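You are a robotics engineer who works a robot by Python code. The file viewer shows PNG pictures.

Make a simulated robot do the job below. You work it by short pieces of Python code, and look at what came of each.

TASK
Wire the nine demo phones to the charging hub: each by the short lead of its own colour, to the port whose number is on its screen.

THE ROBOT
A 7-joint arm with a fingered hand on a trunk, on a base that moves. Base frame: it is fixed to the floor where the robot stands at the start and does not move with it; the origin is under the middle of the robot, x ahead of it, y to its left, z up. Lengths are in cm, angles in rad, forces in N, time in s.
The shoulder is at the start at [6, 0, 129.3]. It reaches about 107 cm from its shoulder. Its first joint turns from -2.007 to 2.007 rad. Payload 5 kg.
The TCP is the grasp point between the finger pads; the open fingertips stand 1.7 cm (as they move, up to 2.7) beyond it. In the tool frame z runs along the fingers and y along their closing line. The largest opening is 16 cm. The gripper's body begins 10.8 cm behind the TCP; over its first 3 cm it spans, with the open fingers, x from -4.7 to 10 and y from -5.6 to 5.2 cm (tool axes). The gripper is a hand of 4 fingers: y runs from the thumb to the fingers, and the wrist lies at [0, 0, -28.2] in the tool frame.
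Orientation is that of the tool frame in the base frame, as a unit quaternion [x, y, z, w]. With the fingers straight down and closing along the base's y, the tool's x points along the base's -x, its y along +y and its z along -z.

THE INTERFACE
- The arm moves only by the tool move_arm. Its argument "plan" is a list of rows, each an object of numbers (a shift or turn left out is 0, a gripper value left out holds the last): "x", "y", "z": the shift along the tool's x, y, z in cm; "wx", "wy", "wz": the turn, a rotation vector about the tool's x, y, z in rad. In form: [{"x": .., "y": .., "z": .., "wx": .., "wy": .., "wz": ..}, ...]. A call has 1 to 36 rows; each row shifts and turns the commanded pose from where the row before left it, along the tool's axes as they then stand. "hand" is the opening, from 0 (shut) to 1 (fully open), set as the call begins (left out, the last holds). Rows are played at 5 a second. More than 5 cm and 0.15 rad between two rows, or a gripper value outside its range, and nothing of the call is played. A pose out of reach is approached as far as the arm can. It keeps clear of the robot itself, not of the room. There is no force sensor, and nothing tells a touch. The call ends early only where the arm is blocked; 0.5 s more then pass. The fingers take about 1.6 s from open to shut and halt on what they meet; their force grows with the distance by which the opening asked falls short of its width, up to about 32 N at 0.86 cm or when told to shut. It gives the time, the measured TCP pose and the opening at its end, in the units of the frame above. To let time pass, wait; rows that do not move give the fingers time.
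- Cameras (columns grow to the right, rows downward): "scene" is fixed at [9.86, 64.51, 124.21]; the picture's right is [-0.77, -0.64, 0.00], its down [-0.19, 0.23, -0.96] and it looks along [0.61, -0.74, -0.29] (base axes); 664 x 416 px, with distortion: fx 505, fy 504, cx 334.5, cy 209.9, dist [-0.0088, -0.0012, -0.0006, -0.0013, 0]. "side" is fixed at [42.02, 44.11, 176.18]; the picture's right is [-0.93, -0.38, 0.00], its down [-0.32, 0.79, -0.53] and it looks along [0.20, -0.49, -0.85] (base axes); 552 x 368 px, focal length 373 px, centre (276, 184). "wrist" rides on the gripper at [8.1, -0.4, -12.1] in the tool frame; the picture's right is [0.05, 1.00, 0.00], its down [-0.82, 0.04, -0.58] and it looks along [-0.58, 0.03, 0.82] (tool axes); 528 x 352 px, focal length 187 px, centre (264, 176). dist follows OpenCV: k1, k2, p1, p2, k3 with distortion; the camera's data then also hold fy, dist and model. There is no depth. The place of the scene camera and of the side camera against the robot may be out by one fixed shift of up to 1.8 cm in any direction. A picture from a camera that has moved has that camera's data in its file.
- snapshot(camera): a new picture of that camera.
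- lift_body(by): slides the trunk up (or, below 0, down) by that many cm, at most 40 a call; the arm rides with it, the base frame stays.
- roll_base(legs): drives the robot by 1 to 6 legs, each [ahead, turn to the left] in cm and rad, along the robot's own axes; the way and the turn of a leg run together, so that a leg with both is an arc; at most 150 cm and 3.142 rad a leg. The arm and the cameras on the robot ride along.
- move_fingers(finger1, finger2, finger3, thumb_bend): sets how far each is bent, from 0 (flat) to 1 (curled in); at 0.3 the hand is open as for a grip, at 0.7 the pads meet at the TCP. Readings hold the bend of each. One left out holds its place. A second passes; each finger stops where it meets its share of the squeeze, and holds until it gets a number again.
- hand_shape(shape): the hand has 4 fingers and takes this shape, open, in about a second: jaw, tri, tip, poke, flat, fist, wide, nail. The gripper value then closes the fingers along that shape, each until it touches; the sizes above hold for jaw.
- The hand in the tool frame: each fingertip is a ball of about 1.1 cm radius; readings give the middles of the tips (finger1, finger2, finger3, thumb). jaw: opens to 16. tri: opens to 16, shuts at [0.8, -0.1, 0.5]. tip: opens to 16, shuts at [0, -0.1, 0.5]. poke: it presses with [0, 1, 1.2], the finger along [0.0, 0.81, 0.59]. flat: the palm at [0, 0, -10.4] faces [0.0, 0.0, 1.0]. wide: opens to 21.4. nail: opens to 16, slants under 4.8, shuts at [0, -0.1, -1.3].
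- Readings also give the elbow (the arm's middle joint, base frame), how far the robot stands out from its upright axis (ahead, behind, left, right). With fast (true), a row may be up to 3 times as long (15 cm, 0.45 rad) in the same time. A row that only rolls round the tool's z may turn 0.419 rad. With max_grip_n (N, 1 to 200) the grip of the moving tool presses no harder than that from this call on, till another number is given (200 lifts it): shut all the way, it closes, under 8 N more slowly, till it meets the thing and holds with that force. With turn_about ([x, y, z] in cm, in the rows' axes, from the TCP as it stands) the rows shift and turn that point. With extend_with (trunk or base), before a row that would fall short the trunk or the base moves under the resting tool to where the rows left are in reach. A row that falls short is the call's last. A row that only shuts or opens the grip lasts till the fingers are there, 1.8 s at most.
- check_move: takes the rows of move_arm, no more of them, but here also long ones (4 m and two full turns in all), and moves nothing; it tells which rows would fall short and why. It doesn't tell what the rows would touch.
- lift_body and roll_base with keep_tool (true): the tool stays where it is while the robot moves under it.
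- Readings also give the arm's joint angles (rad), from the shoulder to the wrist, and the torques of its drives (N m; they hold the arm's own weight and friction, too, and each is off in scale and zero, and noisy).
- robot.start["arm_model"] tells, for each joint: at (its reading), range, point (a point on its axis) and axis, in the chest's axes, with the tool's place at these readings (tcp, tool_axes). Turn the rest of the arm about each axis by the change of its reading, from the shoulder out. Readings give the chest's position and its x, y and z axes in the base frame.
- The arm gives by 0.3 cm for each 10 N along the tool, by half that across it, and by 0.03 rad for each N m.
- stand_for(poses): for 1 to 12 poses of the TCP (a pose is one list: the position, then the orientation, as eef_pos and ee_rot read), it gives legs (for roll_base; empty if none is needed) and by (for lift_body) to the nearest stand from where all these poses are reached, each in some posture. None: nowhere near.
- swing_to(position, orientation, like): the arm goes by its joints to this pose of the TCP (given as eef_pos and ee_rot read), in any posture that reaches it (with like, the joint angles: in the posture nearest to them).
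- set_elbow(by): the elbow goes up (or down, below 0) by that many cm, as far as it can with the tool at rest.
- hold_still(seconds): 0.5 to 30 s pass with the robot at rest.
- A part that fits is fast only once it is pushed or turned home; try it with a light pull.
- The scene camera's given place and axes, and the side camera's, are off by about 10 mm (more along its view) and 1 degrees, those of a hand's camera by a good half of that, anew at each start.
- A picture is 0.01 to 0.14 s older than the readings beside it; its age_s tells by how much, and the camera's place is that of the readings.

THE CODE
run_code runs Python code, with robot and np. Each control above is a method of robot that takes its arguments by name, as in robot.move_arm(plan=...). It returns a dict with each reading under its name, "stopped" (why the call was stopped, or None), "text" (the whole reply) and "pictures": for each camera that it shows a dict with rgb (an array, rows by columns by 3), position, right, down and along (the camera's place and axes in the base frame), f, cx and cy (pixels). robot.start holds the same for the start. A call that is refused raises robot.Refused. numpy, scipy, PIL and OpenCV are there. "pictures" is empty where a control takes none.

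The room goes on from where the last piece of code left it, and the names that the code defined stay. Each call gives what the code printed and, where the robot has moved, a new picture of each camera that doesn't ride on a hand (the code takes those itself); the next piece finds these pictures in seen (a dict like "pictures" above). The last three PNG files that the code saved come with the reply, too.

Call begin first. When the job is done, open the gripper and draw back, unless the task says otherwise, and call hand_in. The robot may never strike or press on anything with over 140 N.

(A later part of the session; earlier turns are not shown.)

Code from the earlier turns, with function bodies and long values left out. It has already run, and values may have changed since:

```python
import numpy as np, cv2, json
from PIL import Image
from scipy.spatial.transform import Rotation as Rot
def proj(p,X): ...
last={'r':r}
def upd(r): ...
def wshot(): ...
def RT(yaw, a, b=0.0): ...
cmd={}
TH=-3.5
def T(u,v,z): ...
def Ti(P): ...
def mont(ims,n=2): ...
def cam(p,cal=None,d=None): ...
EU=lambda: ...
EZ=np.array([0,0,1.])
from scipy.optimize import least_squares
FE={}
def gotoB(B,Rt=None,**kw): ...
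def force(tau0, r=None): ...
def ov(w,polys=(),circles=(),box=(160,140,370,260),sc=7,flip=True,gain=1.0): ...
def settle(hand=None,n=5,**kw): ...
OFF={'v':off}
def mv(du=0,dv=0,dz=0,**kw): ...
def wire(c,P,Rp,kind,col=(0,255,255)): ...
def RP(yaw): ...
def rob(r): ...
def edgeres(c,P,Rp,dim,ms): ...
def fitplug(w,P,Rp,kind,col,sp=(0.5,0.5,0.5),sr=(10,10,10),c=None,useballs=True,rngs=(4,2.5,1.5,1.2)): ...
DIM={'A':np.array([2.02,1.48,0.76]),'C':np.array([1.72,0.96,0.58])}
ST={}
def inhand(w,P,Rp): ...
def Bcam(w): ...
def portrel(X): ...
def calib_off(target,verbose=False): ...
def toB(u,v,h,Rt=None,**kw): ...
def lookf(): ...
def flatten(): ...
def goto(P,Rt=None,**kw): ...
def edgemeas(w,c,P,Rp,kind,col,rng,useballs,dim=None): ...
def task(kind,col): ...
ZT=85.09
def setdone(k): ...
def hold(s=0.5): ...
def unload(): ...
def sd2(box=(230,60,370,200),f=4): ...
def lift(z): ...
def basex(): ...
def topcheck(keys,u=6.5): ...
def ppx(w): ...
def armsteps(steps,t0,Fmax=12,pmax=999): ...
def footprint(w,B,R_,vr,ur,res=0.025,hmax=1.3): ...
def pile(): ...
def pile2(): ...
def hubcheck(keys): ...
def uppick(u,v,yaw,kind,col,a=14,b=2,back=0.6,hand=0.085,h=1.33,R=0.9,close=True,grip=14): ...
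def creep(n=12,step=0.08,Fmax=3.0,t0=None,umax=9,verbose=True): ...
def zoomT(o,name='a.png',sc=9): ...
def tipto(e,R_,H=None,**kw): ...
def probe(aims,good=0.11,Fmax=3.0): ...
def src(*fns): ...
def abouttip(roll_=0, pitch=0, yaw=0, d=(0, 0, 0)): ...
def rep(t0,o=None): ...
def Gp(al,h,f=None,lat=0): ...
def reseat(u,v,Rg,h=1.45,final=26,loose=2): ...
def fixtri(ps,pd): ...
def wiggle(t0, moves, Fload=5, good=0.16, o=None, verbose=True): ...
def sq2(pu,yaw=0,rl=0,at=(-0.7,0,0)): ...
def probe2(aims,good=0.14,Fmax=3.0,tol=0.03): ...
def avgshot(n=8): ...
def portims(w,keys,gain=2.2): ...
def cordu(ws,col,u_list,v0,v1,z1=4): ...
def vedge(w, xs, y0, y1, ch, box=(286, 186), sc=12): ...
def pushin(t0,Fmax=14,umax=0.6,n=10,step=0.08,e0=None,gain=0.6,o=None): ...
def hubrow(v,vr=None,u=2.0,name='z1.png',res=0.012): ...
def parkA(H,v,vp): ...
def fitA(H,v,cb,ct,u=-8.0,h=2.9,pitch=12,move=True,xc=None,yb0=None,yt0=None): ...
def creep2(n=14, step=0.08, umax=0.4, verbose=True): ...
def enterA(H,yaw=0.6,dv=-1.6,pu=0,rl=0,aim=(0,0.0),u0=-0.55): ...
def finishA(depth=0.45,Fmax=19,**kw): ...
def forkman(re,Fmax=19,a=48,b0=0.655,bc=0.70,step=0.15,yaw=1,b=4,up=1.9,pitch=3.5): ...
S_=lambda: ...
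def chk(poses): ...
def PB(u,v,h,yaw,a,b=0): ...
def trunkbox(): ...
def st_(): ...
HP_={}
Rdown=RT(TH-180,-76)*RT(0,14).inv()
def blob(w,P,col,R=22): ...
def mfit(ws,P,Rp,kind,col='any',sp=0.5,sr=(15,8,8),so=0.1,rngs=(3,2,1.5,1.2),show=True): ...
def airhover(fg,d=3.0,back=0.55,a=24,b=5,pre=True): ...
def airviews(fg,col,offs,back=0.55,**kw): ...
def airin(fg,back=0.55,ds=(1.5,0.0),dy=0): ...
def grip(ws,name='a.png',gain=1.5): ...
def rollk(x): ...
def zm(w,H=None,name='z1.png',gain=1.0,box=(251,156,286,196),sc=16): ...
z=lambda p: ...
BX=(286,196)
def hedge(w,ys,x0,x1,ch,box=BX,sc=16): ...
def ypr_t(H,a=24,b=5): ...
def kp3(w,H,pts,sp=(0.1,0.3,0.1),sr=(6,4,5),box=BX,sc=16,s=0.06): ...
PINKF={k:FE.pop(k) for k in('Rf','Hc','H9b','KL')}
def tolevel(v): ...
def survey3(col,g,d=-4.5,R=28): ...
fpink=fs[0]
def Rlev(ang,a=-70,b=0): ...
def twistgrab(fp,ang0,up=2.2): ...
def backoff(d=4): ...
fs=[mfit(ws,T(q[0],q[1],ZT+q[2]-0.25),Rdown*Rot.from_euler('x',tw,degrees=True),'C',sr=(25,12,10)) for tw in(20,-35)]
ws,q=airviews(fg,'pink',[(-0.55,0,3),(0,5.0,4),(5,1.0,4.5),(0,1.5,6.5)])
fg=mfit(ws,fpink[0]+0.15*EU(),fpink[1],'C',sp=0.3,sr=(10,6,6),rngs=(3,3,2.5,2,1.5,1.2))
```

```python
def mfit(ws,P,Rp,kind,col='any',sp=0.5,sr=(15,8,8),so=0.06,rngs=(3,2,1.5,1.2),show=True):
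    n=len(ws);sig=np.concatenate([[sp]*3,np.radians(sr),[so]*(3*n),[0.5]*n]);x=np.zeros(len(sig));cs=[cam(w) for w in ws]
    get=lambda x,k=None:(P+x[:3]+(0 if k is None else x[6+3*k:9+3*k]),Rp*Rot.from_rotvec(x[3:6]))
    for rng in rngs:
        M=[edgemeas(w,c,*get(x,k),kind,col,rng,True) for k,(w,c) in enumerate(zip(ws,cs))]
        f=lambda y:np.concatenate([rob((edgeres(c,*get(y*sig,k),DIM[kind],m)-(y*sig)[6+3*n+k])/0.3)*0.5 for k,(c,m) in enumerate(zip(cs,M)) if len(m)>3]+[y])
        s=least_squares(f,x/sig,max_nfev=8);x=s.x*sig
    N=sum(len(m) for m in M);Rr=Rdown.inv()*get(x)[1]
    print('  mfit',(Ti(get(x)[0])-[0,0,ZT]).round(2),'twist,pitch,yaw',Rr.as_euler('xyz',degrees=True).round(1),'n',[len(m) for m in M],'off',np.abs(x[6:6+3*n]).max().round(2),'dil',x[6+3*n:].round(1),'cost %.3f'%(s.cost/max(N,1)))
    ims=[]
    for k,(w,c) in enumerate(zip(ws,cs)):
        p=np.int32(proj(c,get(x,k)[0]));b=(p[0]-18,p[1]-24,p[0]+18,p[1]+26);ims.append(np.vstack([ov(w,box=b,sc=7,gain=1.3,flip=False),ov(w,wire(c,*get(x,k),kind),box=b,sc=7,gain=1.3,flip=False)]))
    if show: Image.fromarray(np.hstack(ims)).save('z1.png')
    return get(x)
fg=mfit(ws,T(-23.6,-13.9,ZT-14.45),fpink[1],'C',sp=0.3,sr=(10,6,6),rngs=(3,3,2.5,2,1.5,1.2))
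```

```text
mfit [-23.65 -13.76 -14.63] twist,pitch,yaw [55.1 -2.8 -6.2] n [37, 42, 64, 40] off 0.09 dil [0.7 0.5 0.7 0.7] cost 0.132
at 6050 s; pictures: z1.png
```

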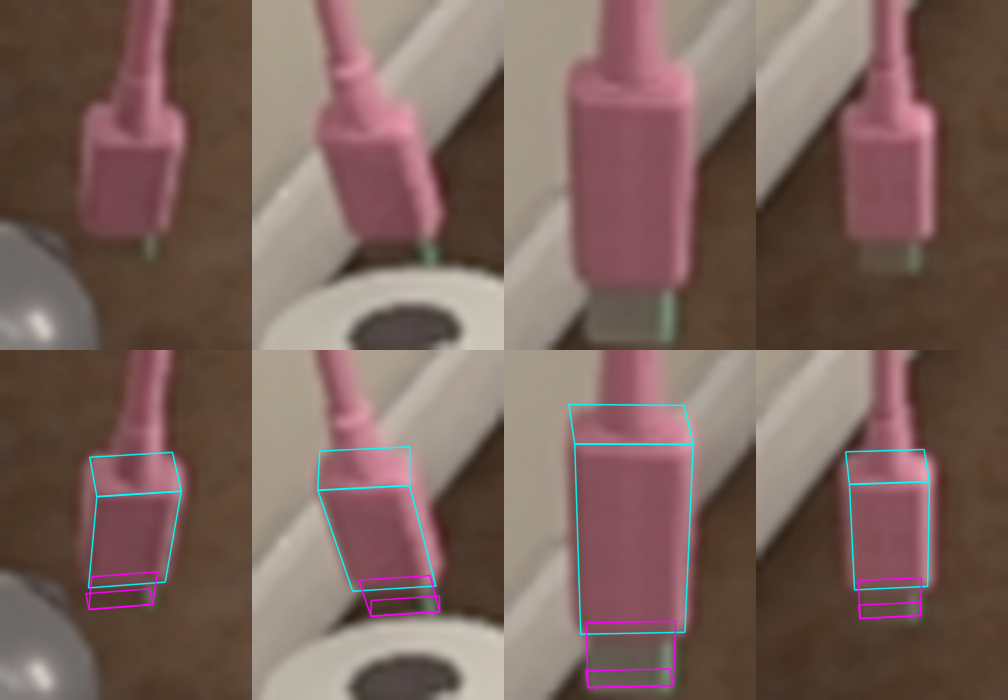

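```python
fg=(fg[0],fg[1]*Rot.from_euler('x',2,degrees=True))
def airin2(fg,dy=0.1,dz=-0.05,back=0.55):
    w=airhover(fg,pre=False,back=back);P,Rp=fg;o=[]
    for d in (1.6,dz):
        Bt=P+Rp.apply([-back,dy,d]);gotoB(Bt-OFF['v'],step=0.5,pad=1);hold();w=wshot();OFF['v']=OFF['v']+0.8*(Bcam(w)-Bt);gotoB(Bt-OFF['v'],step=0.5,pad=1);hold();w=avgshot(3);o.append(w);print('  B',Rp.inv().apply(Bcam(w)-P).round(2))
    c=cam(w);f=fitplug(w,P,Rp,'C','any',sp=(0.02,0.2,0.2),sr=(5,2,3),rngs=(3,2.5,2,1.5,1.2));print('  refit',f[2]['dx'].round(2),f[2]['n'],'B',f[1].inv().apply(Bcam(w)-f[0]).round(2))
    Image.fromarray(mont([ov(x,wire(cam(x),*g_,'C'),box=(240,135,296,205),sc=7,gain=1.4,flip=False) for x,g_ in((o[0],fg),(o[1],fg),(o[1],f[:2]))],3)).save('a.png');return f
f=airin2(fg)
```

```text
B in plug frame [-0.43  0.13  3.01] [0.045, 1.374, 0.326, 1.518, 1.707, -1.485, 1.621]
  B [-0.41  0.04  1.61]
  B [-0.44  0.02 -0.1 ]
  refit [-0.   -0.04 -0.03  0.38 -0.75 -3.09] 38 B [-0.44  0.04 -0.07]
at 6058 s; pictures: scene, side, a.png
```

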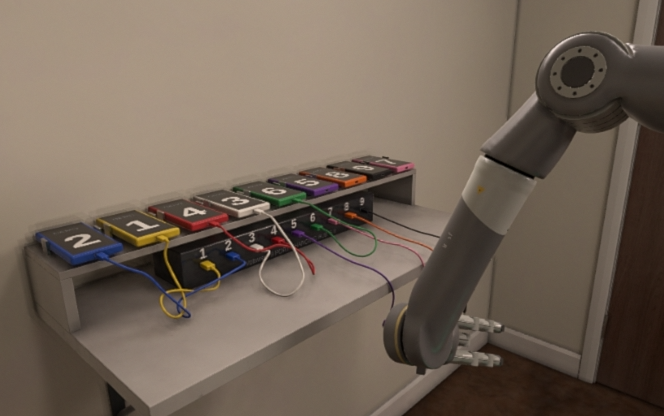

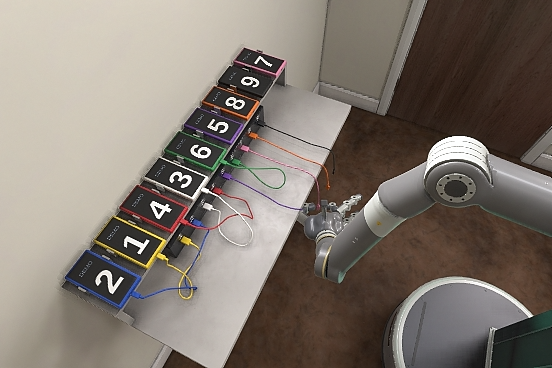

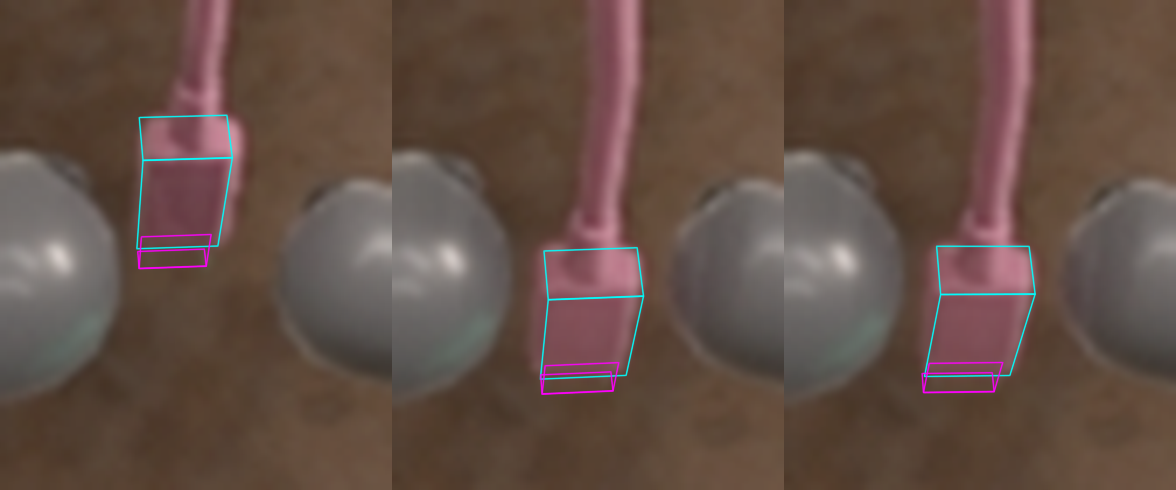

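```python
def airclose(f,shift=(0,0,0)):
    goto(cmd['P']+f[1].apply(shift),check=False,pad=1);hold();o=[avgshot(2)];print('  B',f[1].inv().apply(Bcam(o[0])-f[0]).round(2))
    r=settle(0.0,max_grip_n=3,n=10);o.append(avgshot(2));print(r['fingertips'])
    r=settle(0.0,max_grip_n=10);o.append(avgshot(2))
    r=settle(0.0,max_grip_n=24);flatten();w=avgshot(3);o.append(w);print(last['r']['fingertips'])
    Image.fromarray(mont([ov(x,box=(248,155,288,200),sc=9,gain=1.6,flip=False) for x in o],4)).save('a.png')
    H=inhand(w,f[0],f[1]);H[0][1]=(w['tips'][1][1]-1.0+w['tips'][3][1]+1.2)/2;print(H[0].round(2),ypr_t(H));return H,w
Hp0,W0=airclose(f,(-0.14,0,0.02))
```

```text
B [-0.55  0.06 -0.09]
[[3.02, 11.03, -0.42], [0.0, 1.3, -1.26], [-2.99, 11.23, -0.58], [0.0, -1.73, -1.43]]
  idle [3.01, 12.38, -1.37] [-3.01, 12.41, -1.41]
[[3.01, 12.38, -1.37], [-0.03, 1.2, -1.29], [-3.01, 12.41, -1.41], [-0.05, -1.43, -1.51]]
[-0.55 -0.02 -1.18] [ 0.1 -1.2 -3.1]
at 6067 s; pictures: scene, side, a.png
```

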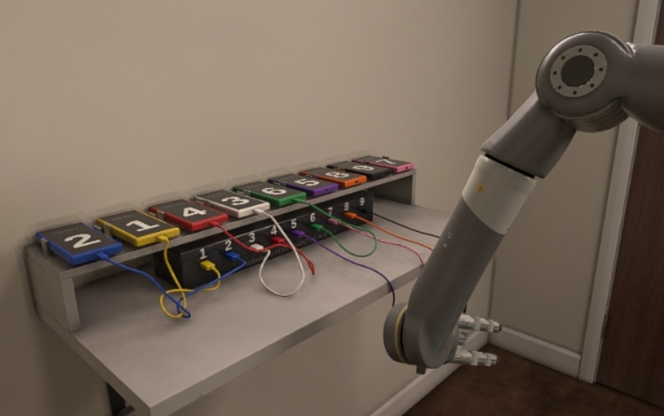

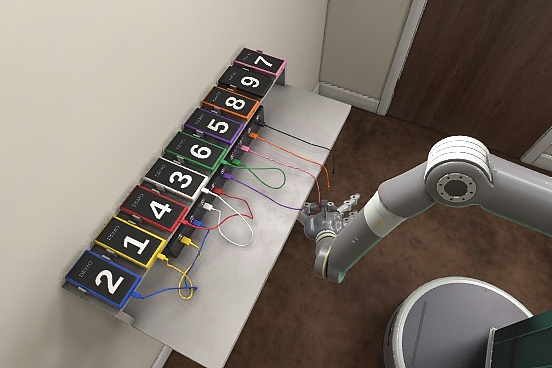

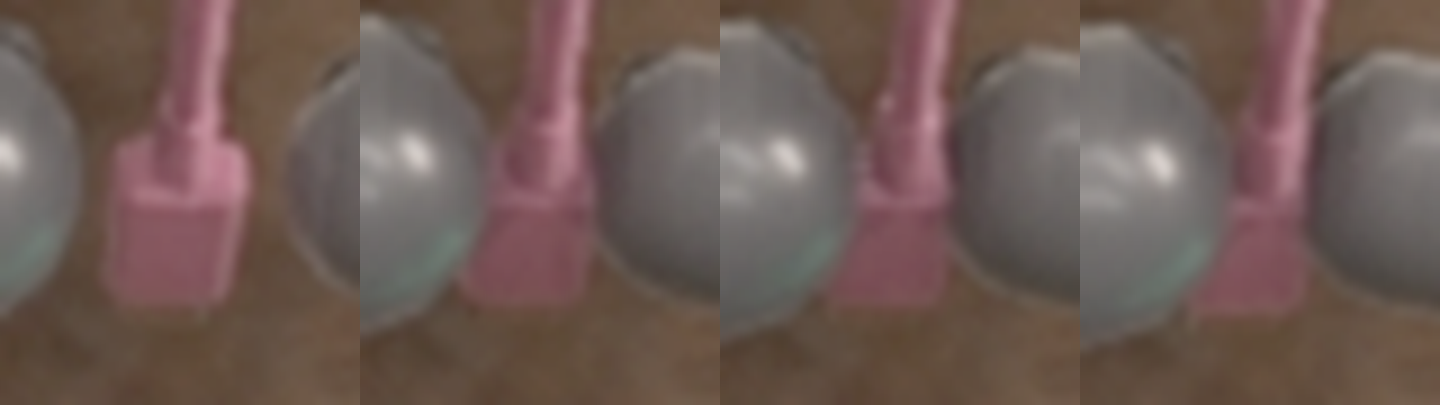

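```python
ST['H']=Hp0
goto(cmd['P']-3*EU()+1.5*EZ,step=1,pad=0)
for q in [(-28.5,-13,-9.5,-195,-62),(-29,-13.5,-5,-180,-45)]:
    toB(*q[:3],RT(TH+q[3],q[4]),step=1.2,rstep=0.08);st_()
w1=wshot()
for q in [(-29,-14,1,-180,-20),(-27,-16,8,-170,14),(-23,-20,11,-130,20)]:
    toB(*q[:3],RT(TH+q[3],q[4],3),step=1.2,rstep=0.08);st_()
Image.fromarray(np.hstack([w1['rgb'],wshot()['rgb']])).save('a.png')
```

```text
[-28.4 -13.1  75.5] [0.239, 1.18, 0.126, 2.091, 0.593, -1.452, 1.881] [24.61, -8.56, 127.61] 116.15
   [-28.9 -13.6  79.9] [0.307, 0.888, 0.047, 2.143, -0.007, -0.778, 1.747] [19.36, -9.81, 137.85] 116.15
   [-28.9 -14.1  85.9] [0.244, 0.688, 0.051, 1.946, -0.255, 0.18, 1.566] [15.1, -6.66, 143.98] 116.15
   [-26.8 -16.1  93.2] [0.206, 0.895, 0.052, 1.255, -0.588, 1.445, 0.951] [20.29, -6.68, 137.24] 116.15
   [-22.8 -20.1  96. ] [0.201, 0.941, 0.093, 1.115, -0.855, 1.525, 0.337] [21.49, -6.5, 135.84] 116.33
at 6079 s; pictures: scene, side, a.png
```

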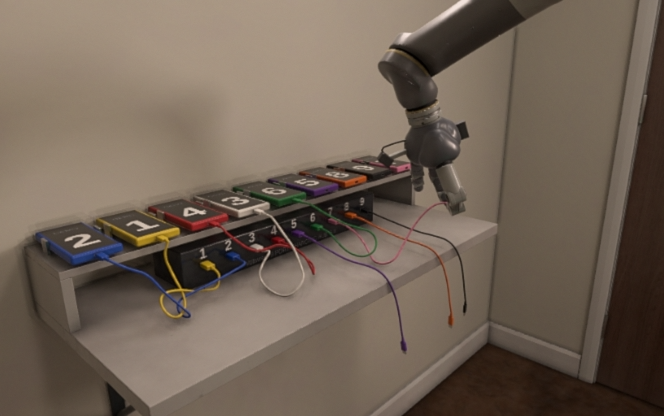

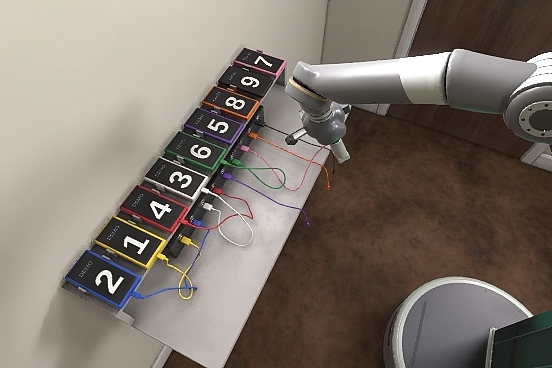

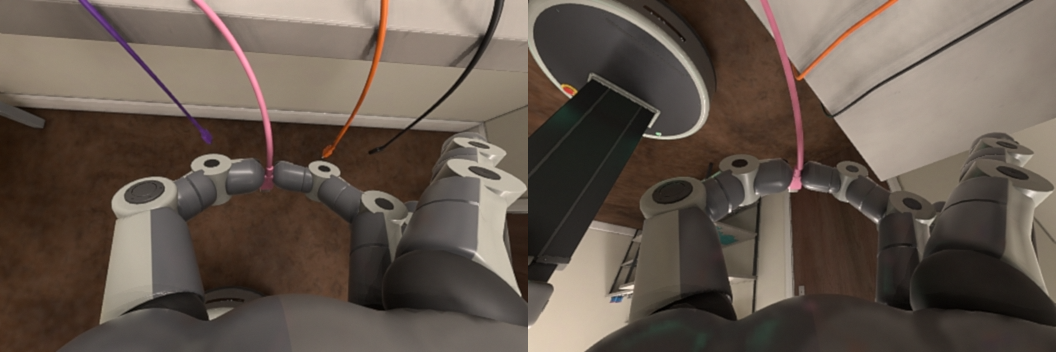

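```python
for q in [(-20,-23,12,-90,20),(-18,-25,12.5,-45,22)]:
    toB(*q[:3],RT(TH+q[3],q[4],3),step=1.2,rstep=0.08)
st_();r=upd(robot.set_elbow(by=-4));st_()
assert last['r']['joint angles'][2]>0.3
toB(-18,-26,13.5,RT(TH-15,24,5),step=1.2,rstep=0.08)
r=upd(robot.set_elbow(by=-14));st_()
rollk(-basex());st_()
toB(-12,-24,12.5,RT(TH,24,5),step=1.2,rstep=0.08,pad=1);hold();st_()
w=calib_off(None);print(OFF['v'],w.get('ob'));w=avgshot(10);ST['wb']=w;zm(w,Hp0)
Image.fromarray(cv2.resize(w['rgb'][::-1,::-1],None,fx=2,fy=2,interpolation=cv2.INTER_CUBIC)).save('a.png')
```

```text
[-18.  -25.1  97.6] [0.539, 0.78, 0.408, 1.454, -0.929, 0.815, -0.724] [14.48, -14.21, 141.36] 116.33
   [-18.  -25.3  97.5] [0.815, 0.937, 0.883, 1.454, -1.449, 1.068, -0.585] [13.09, -21.56, 137.04] 116.25
   [-18.  -26.2  98.6] [1.143, 1.44, 1.599, 1.499, -2.072, 1.463, -1.264] [7.3, -33.25, 121.11] 115.93
  rollk None -0.18
   [-18.2 -26.7  98.7] [1.578, 1.436, 1.663, 2.066, -2.096, 1.478, -1.126] [9.09, -38.59, 121.79] 116.33
   [-12.  -24.1  97.5] [1.429, 1.471, 1.63, 1.88, -1.998, 1.407, -1.424] [14.48, -37.84, 120.69] 116.46
[ 0.07 -0.12 -0.12] ['H5', 'H6', 'Porange']
at 6095 s; pictures: scene, side, z1.png, a.png
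```

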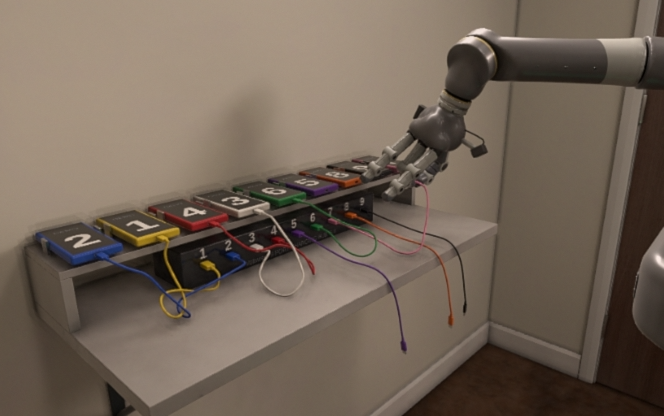

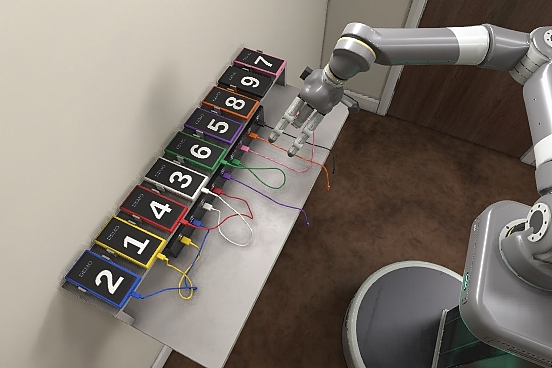

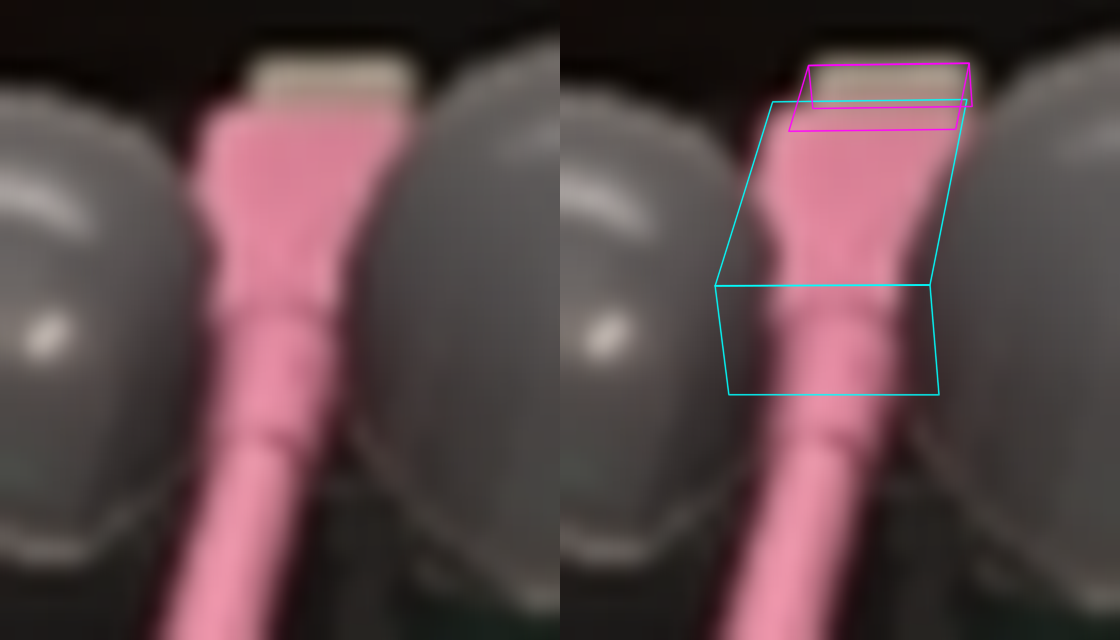

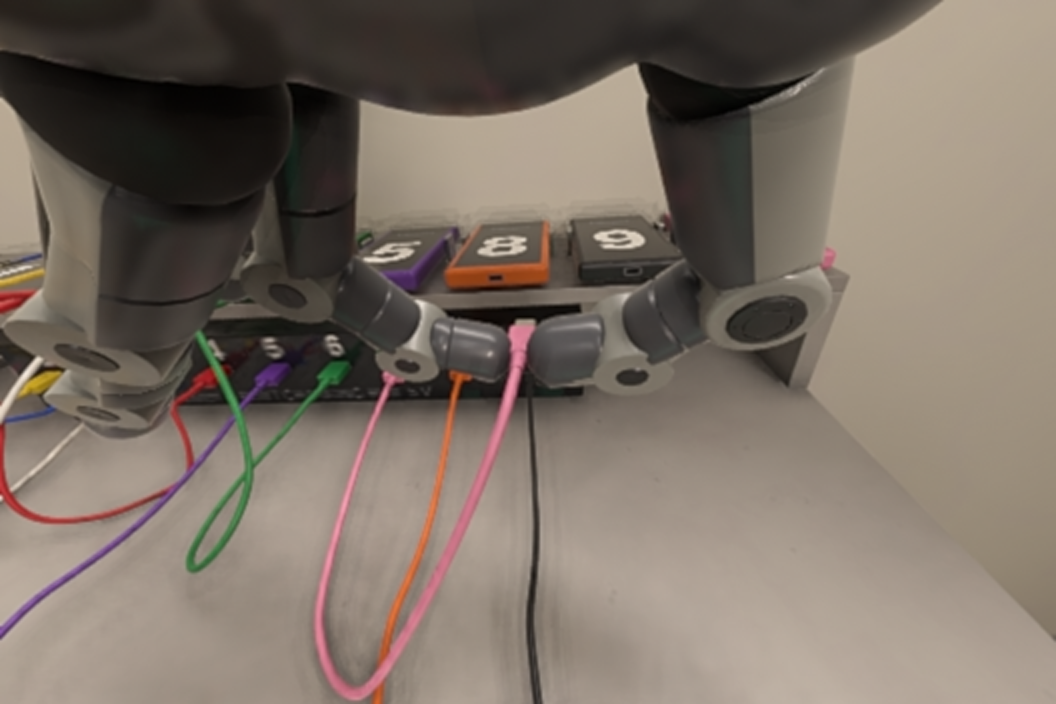

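```python
def fitC(w,H0,xc,yt0,yf,yr,xb,sr=(6,4,5),chf=None):
    Y=w['rgb'].astype(float).mean(2)
    xs=xc+np.arange(-48,49,12.);yt=vedge(w,xs,yt0-25,yt0+25,Y,box=BX,sc=16);k=np.polyfit(xs-xc,yt,1);print('  tip',yt.round(1),'slope %.2f'%np.degrees(k[0]))
    ym=k[1]+20;xl=hedge(w,[ym,ym+6],xc-105,xc-55,Y).mean();xr=hedge(w,[ym,ym+6],xc+55,xc+105,Y).mean();print('  sides',xl.round(1),xr.round(1))
    if chf is not None: yf=vedge(w,xs[1:-2],yf-22,yf+22,w['rgb'].astype(float)@np.array(chf),box=BX,sc=16).mean();print('  front',yf.round(1))
    pts=[((1.56,0.29,0.125),(None,k[1]-56*k[0]),0.04),((1.56,-0.29,0.125),(None,k[1]+56*k[0]),0.04),((1.3,0,0.06),((xl+xr)/2,None),0.1),((0.82,0,0.275),(None,yf),0.25),((-0.83,0,0.26),(None,yr),0.25),((-0.95,0,0),(xb,None),0.2)]
    H=kp3(w,H0,pts,sr=sr);zm(w,H);print('  ',H[0].round(2));return H
print(hedge(w,[330,360,400,430],190,245,w['rgb'].astype(float).mean(2)),hedge(w,[330,360,400,430],300,360,w['rgb'].astype(float).mean(2)))
Hp=fitC(w,Hp0,331,57,108,298,276,chf=(1,-1,0))
```

```text
[218.16 222.6  216.72 210.39] [331.32 334.83 319.97 318.01]
  tip [57.  56.9 57.2 57.2 56.9 56.8 56.8 56.6 56.6] slope -0.28
  sides 249.4 412.5
  front 108.5
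  kp dx [-0.01 -0.04 -0.01] rpy [ 0.8 -3.5 -3. ] res [-0.   -0.   -0.    0.19 -0.04  0.  ]
   [-0.54 -0.06 -1.18]
at 6095 s; pictures: z1.png
```

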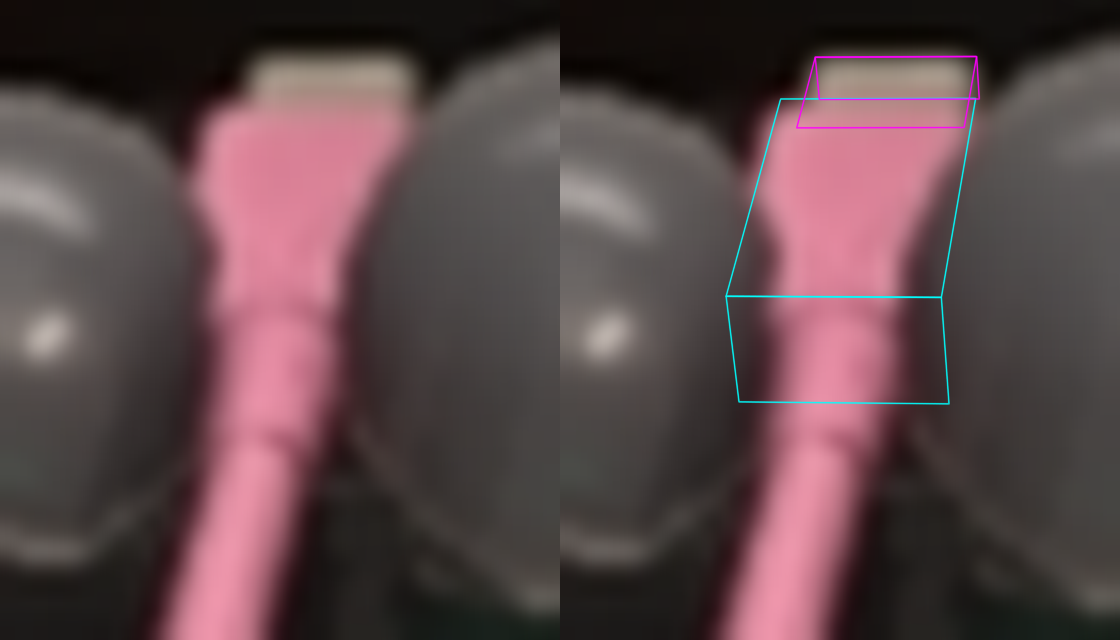

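```python
FE.update(PINKF);task('C','pink');ST['H']=Hp;ST['wb']=w
Rt=RP(0)*Hp[1].inv()
tipto((-7,8,1.4),Rt,step=1.2);tipto((-3,1.3,0.6),Rt,step=1.0);hold();w2,e=lookf();print(e.round(2),w2.get('ob'))
Image.fromarray(cv2.resize(w2['rgb'][::-1,::-1],None,fx=2,fy=2,interpolation=cv2.INTER_CUBIC)).save('a.png');Image.fromarray(sd2((230,30,350,180),5)).save('z2.png')
```

```text
[-2.99  1.34  0.65] ['Dblack', 'Dpink', 'Rf', 'Hc', 'H9b', 'KL']
at 6100 s; pictures: scene, side, a.png, z2.png
```

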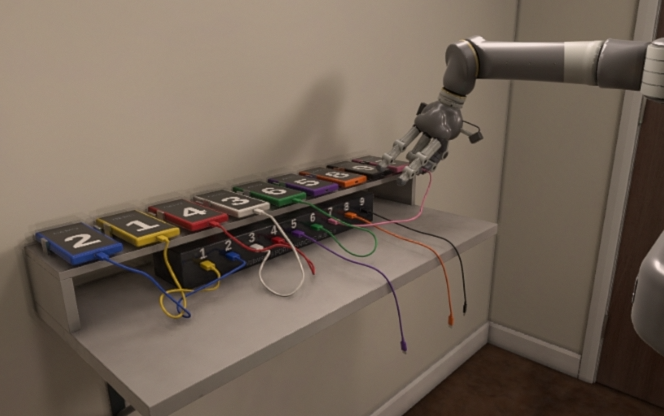

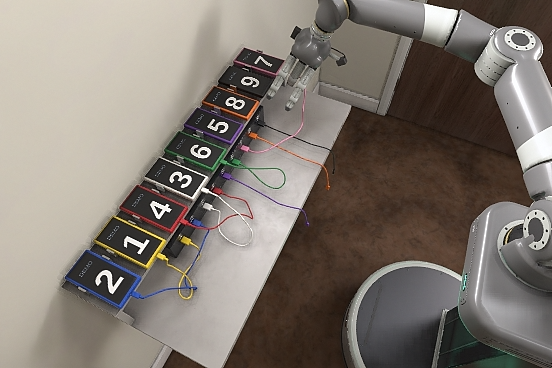

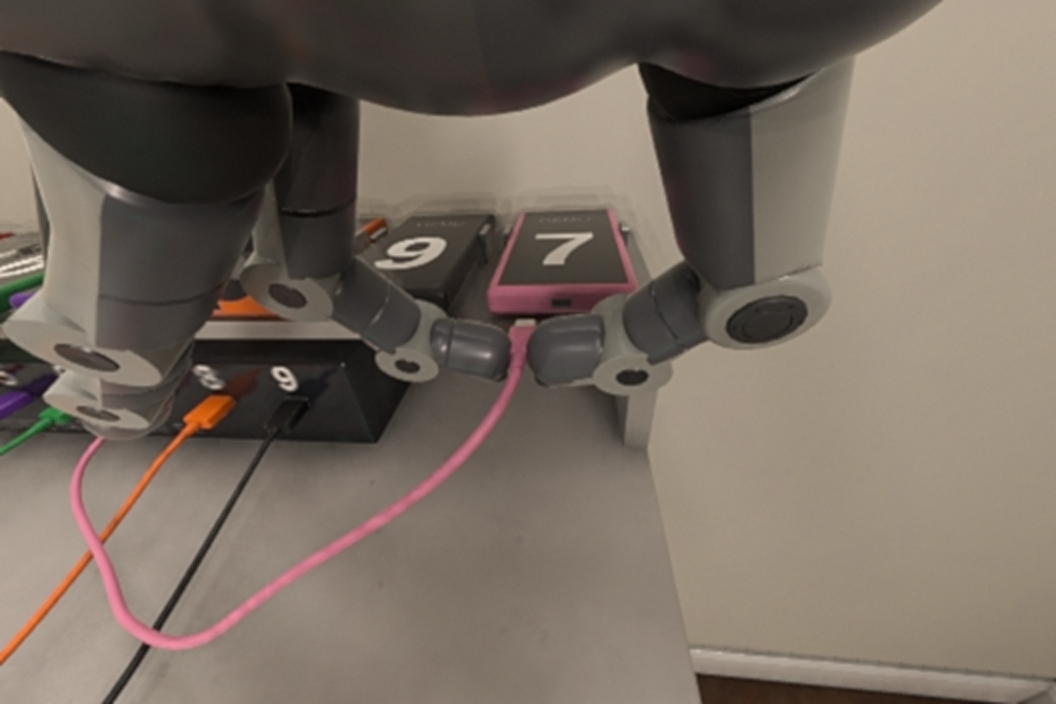

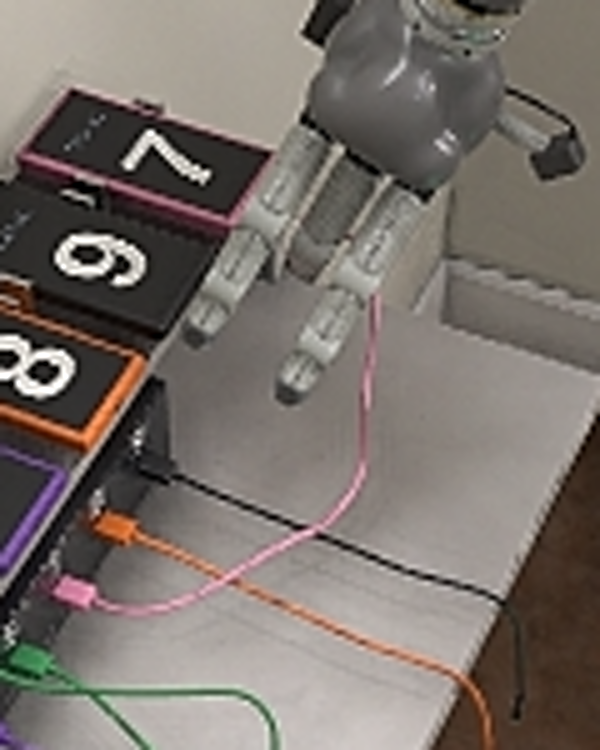

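```python
o,t0,L=enterA(Hp,yaw=0,dv=1.3);print(portrel(Bcam(o[-1])).round(2),o[-1].get('ob'))
```

```text
sq [-2.    1.38  0.26] [-0.3  0.2 -0. ] tool [ 0.8 20.5  4.6] {'phones/thumb': 0.43}
  sq [-0.83  1.33 -0.05] [-0.2  0.2 -0. ] tool [ 0.8 20.5  4.7] {'phones/f3': 0.35}
  fine r [-0.61  1.34 -0.04]
   [-0.52 1.32 -0.01|2] [-0.44 1.32 -0.00|1] [-0.30 1.36 0.02|2] [-0.21 1.34 0.00|0] [-0.17 1.35 -0.01|3] [-0.16 1.34 -0.02|5] [-0.15 1.34 -0.03|5]
  fine Mmmm [-0.23 -0.01 -0.02]
   [-0.14 0.01 -0.01|-1] [-0.05 0.00 -0.02|1] [-0.00 -0.00 -0.01|1] [0.05 -0.02 -0.02|2] [0.06 -0.02 -0.04|1] [0.07 -0.03 -0.04|4]
  slip [-1.  -0.1  0. ] [-0.4  0.2 -0.1] {'shelf/thumb': 1.28, 'phones/f3': 0.44}
[-2.22 -0.02  0.07] ['Dpink', 'Rf', 'Hc', 'H9b']
at 6119 s; pictures: scene, side, a.png
```

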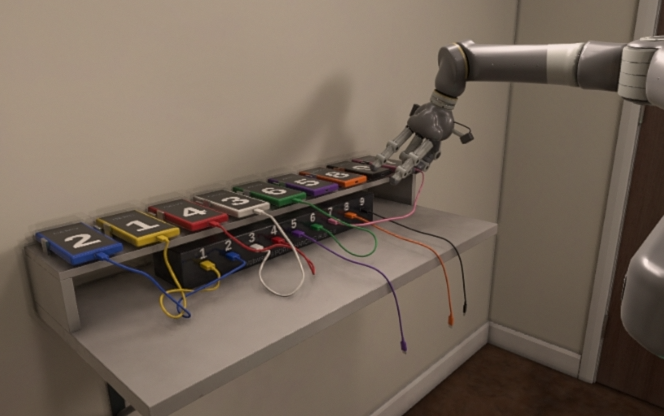

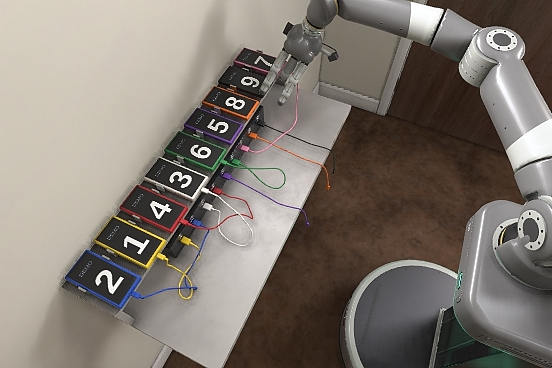

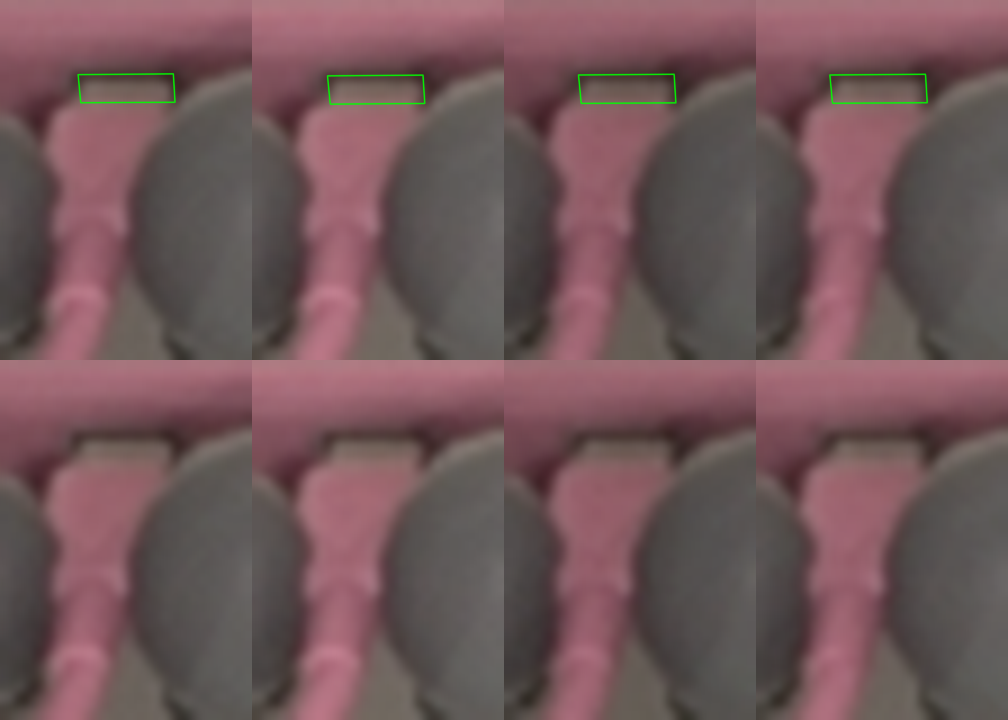

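```python
o,e,F=pushin(t0,Fmax=11,umax=0.5,n=12,e0=np.array([0,-0.01,-0.01]));zoomT(o[-4:]);print(portrel(Bcam(o[-1])).round(2))
```

```text
0.07 -0.03 -0.02 | F 2.2 -0.6 0.2 | slip -1.1 -0.2 0.1
  0.07 -0.01 -0.02 | F 4.9 -0.9 -0.6 | slip -1.3 -0.2 0.1
  0.14 -0.06 -0.03 | F 6.3 -0.6 0.3 | slip -1.4 -0.2 0.1
  0.18 -0.08 -0.02 | F 5.4 -0.9 0.5 | slip -1.6 -0.1 0.2
  0.21 -0.04 -0.01 | F 9.0 0.2 -1.0 | slip -1.9 -0.3 0.2
  0.23 -0.02 -0.07 | F 8.1 0.4 0.0 | slip -0.7 -0.3 0.2
  0.28 -0.03 -0.06 | F 9.2 0.2 -0.1 | slip -1.3 -0.4 0.2
  0.37 -0.02 0.08 | F 11.5 -0.4 0.8 | slip -2.6 -0.2 0.2
[-1.92 -0.01  0.19]
at 6122 s; pictures: scene, side, a.png
```

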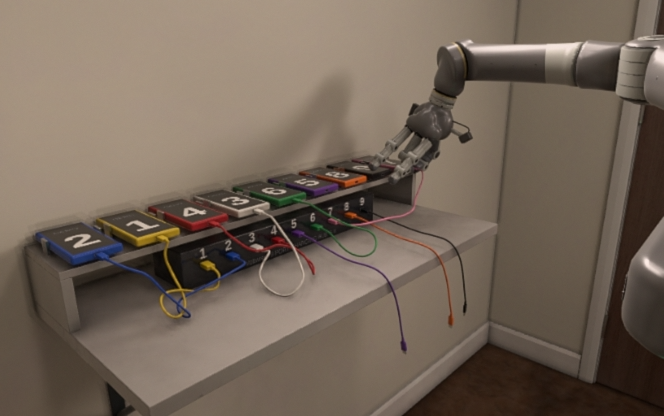

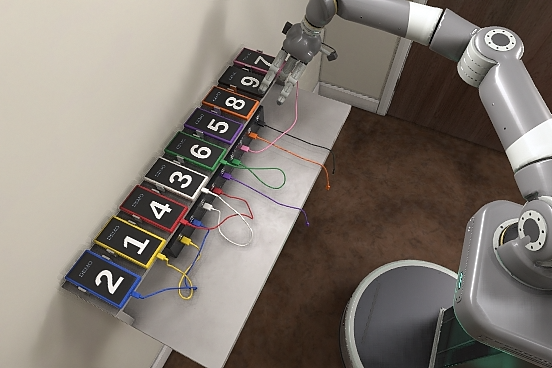

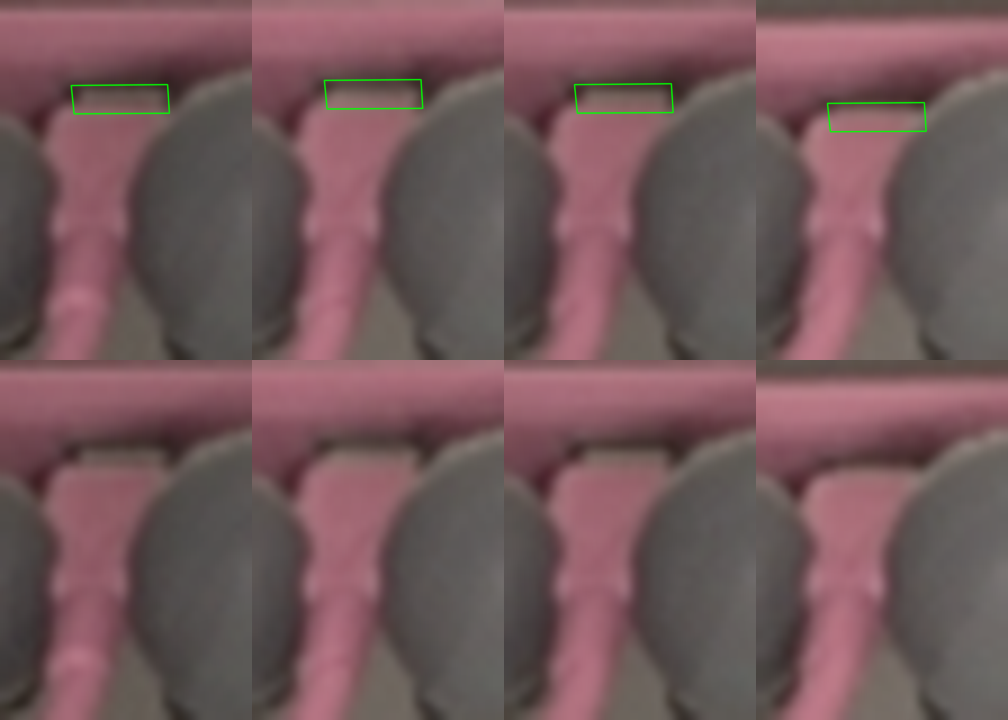

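```python
lift(-0.13);w,e=lookf();print(e.round(2),portrel(Bcam(w)).round(2),force(t0).round(1))
o,e,F=pushin(t0,Fmax=13,umax=0.85,n=12,e0=np.array([0,-0.02,-0.06]));zoomT(o[-4:]);print(portrel(Bcam(o[-1])).round(2),o[-1]['tips'][[1,3]])
```

```text
[ 0.38 -0.04  0.08] [-1.91 -0.02  0.19] [11.2 -0.2 -0.5]
  0.41 -0.04 0.03 | F 11.8 -0.4 -0.8 | slip -2.3 -0.3 0.3
  0.62 -0.12 0.16 | F 12.1 -0.5 -1.5 | slip -1.8 -0.6 0.7
  0.67 -0.02 -0.04 | F 10.0 0.7 0.6 | slip -2.1 -0.4 0.3
  0.75 -0.01 -0.05 | F 9.1 0.6 -0.3 | slip -2.0 -0.5 0.2
  0.79 -0.03 -0.05 | F 12.9 1.0 0.1 | slip -2.0 -0.5 0.3
  0.81 -0.02 -0.03 | F 15.0 0.2 -1.2 | slip -2.1 -0.7 0.3
[-1.48 -0.    0.07] [[-0.03  1.2  -1.29]
 [-0.05 -1.43 -1.51]]
at 6125 s; pictures: scene, side, a.png
```

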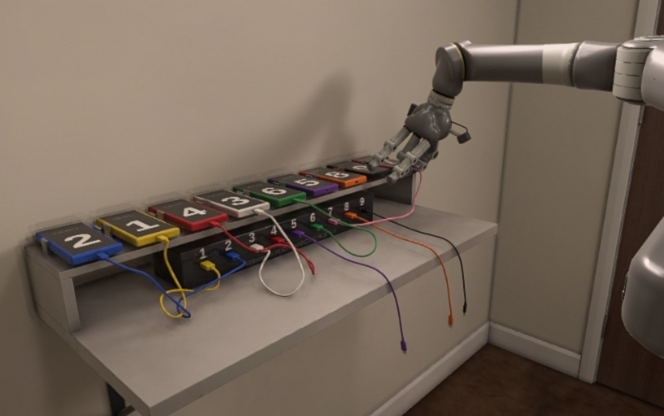

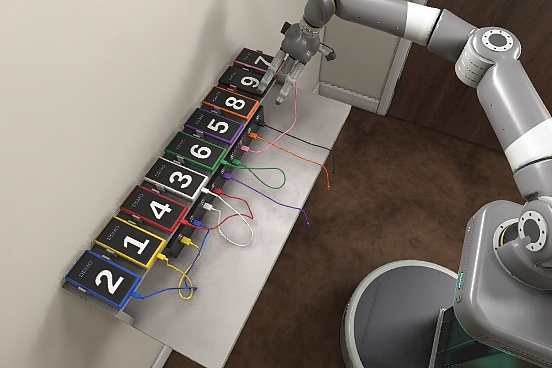

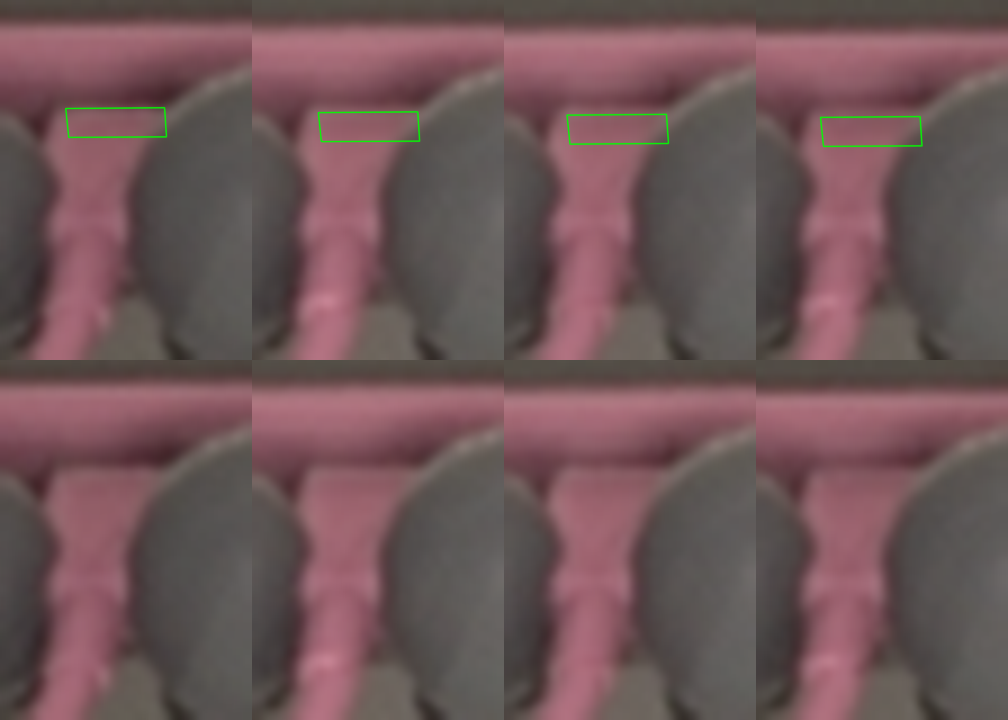

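```python
def letgo():
    mv(-0.4,0,0,check=False);print(force(t0).round(1));unload();settle(0.10,max_grip_n=32);flatten();w=wshot();mv(-0.3,0,1.6,check=False);w2=wshot();mv(-2,0,2)
    Image.fromarray(mont([ov(x,box=(234,120,300,205),sc=5,gain=1.3) for x in (w,w2)],2)).save('a.png')
letgo()
for k in PINKF: FE.pop(k)
topcheck(['Ppink'])
```

```text
[ 5.9  1.1 -1.4]
  idle [3.0, 12.62, -1.62] [-3.08, 12.62, -1.62]
Ppink None
at 6144 s; pictures: scene, side, a.png, z1.png
```

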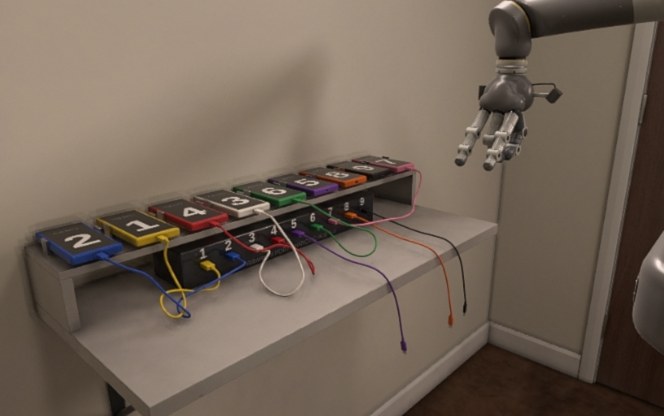

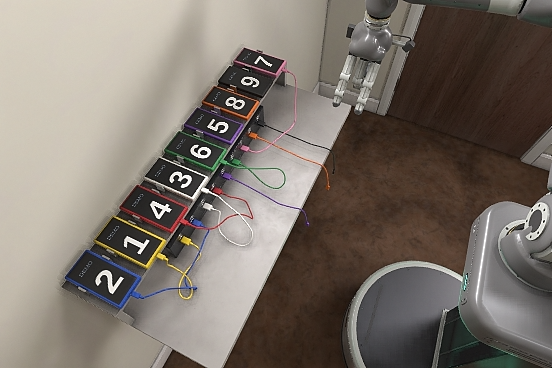

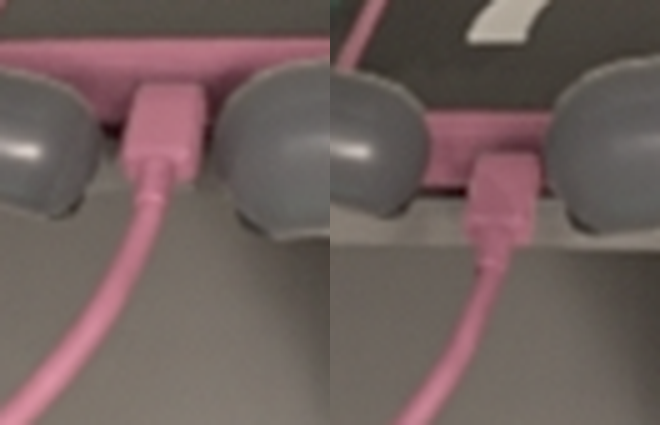

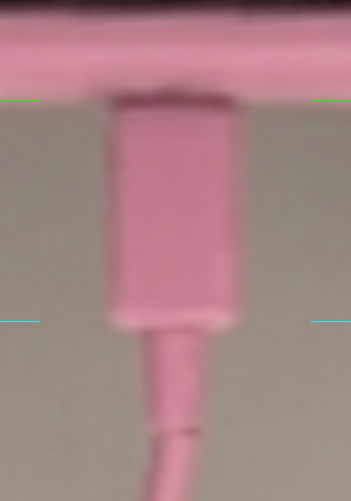

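```python
setdone('Ppink');tolevel(-22)
wsO,qO=survey3('orange',HP_['orange'])
fO=[mfit(wsO,T(qO[0]-0.1,qO[1],ZT+qO[2]-0.3),Rdown*Rot.from_euler('x',tw,degrees=True),'C',sr=(25,12,10)) for tw in(-70,80)]
Image.open('z1.png').save('z2.png')
wsK,qK=survey3('black',HP_['black'])
fK=[mfit(wsK,T(qK[0]-0.1,qK[1],ZT+qK[2]-0.3),Rdown*Rot.from_euler('x',tw,degrees=True),'C',sr=(25,12,10)) for tw in(50,-50)]
```

```text
[-33.  -22.1  73.2] [0.457, 1.328, -0.093, 2.025, 0.12, -1.791, 2.122] [22.2, -17.7, 120.83] 115.35
  idle [2.99, 12.49, -1.48] [-2.99, 12.57, -1.69]
  blob [-23.62 -21.84 -14.12]
  mfit [-23.51 -21.8  -14.73] twist,pitch,yaw [-79.1  -0.9  -0. ] n [32, 35, 39, 56] off 0.09 dil [-0.1 -0.5  0.  -0.4] cost 0.072
  mfit [-23.51 -21.8  -14.72] twist,pitch,yaw [100.   -1.2   0. ] n [31, 36, 39, 56] off 0.09 dil [-0.1 -0.5  0.1 -0.3] cost 0.073
  blob [-22.77 -28.32 -14.85]
  mfit [-23.03 -28.29 -14.96] twist,pitch,yaw [49.3  2.   0. ] n [35, 36, 33, 51] off 0.1 dil [ 0.2 -0.2  0.9  0.3] cost 0.220
  mfit [-23.01 -28.29 -15.14] twist,pitch,yaw [-18.4   2.4   0.9] n [34, 33, 37, 48] off 0.12 dil [-0.1 -0.1  0.3  0. ] cost 0.210
at 6182 s; pictures: scene, side, z2.png, z1.png
```

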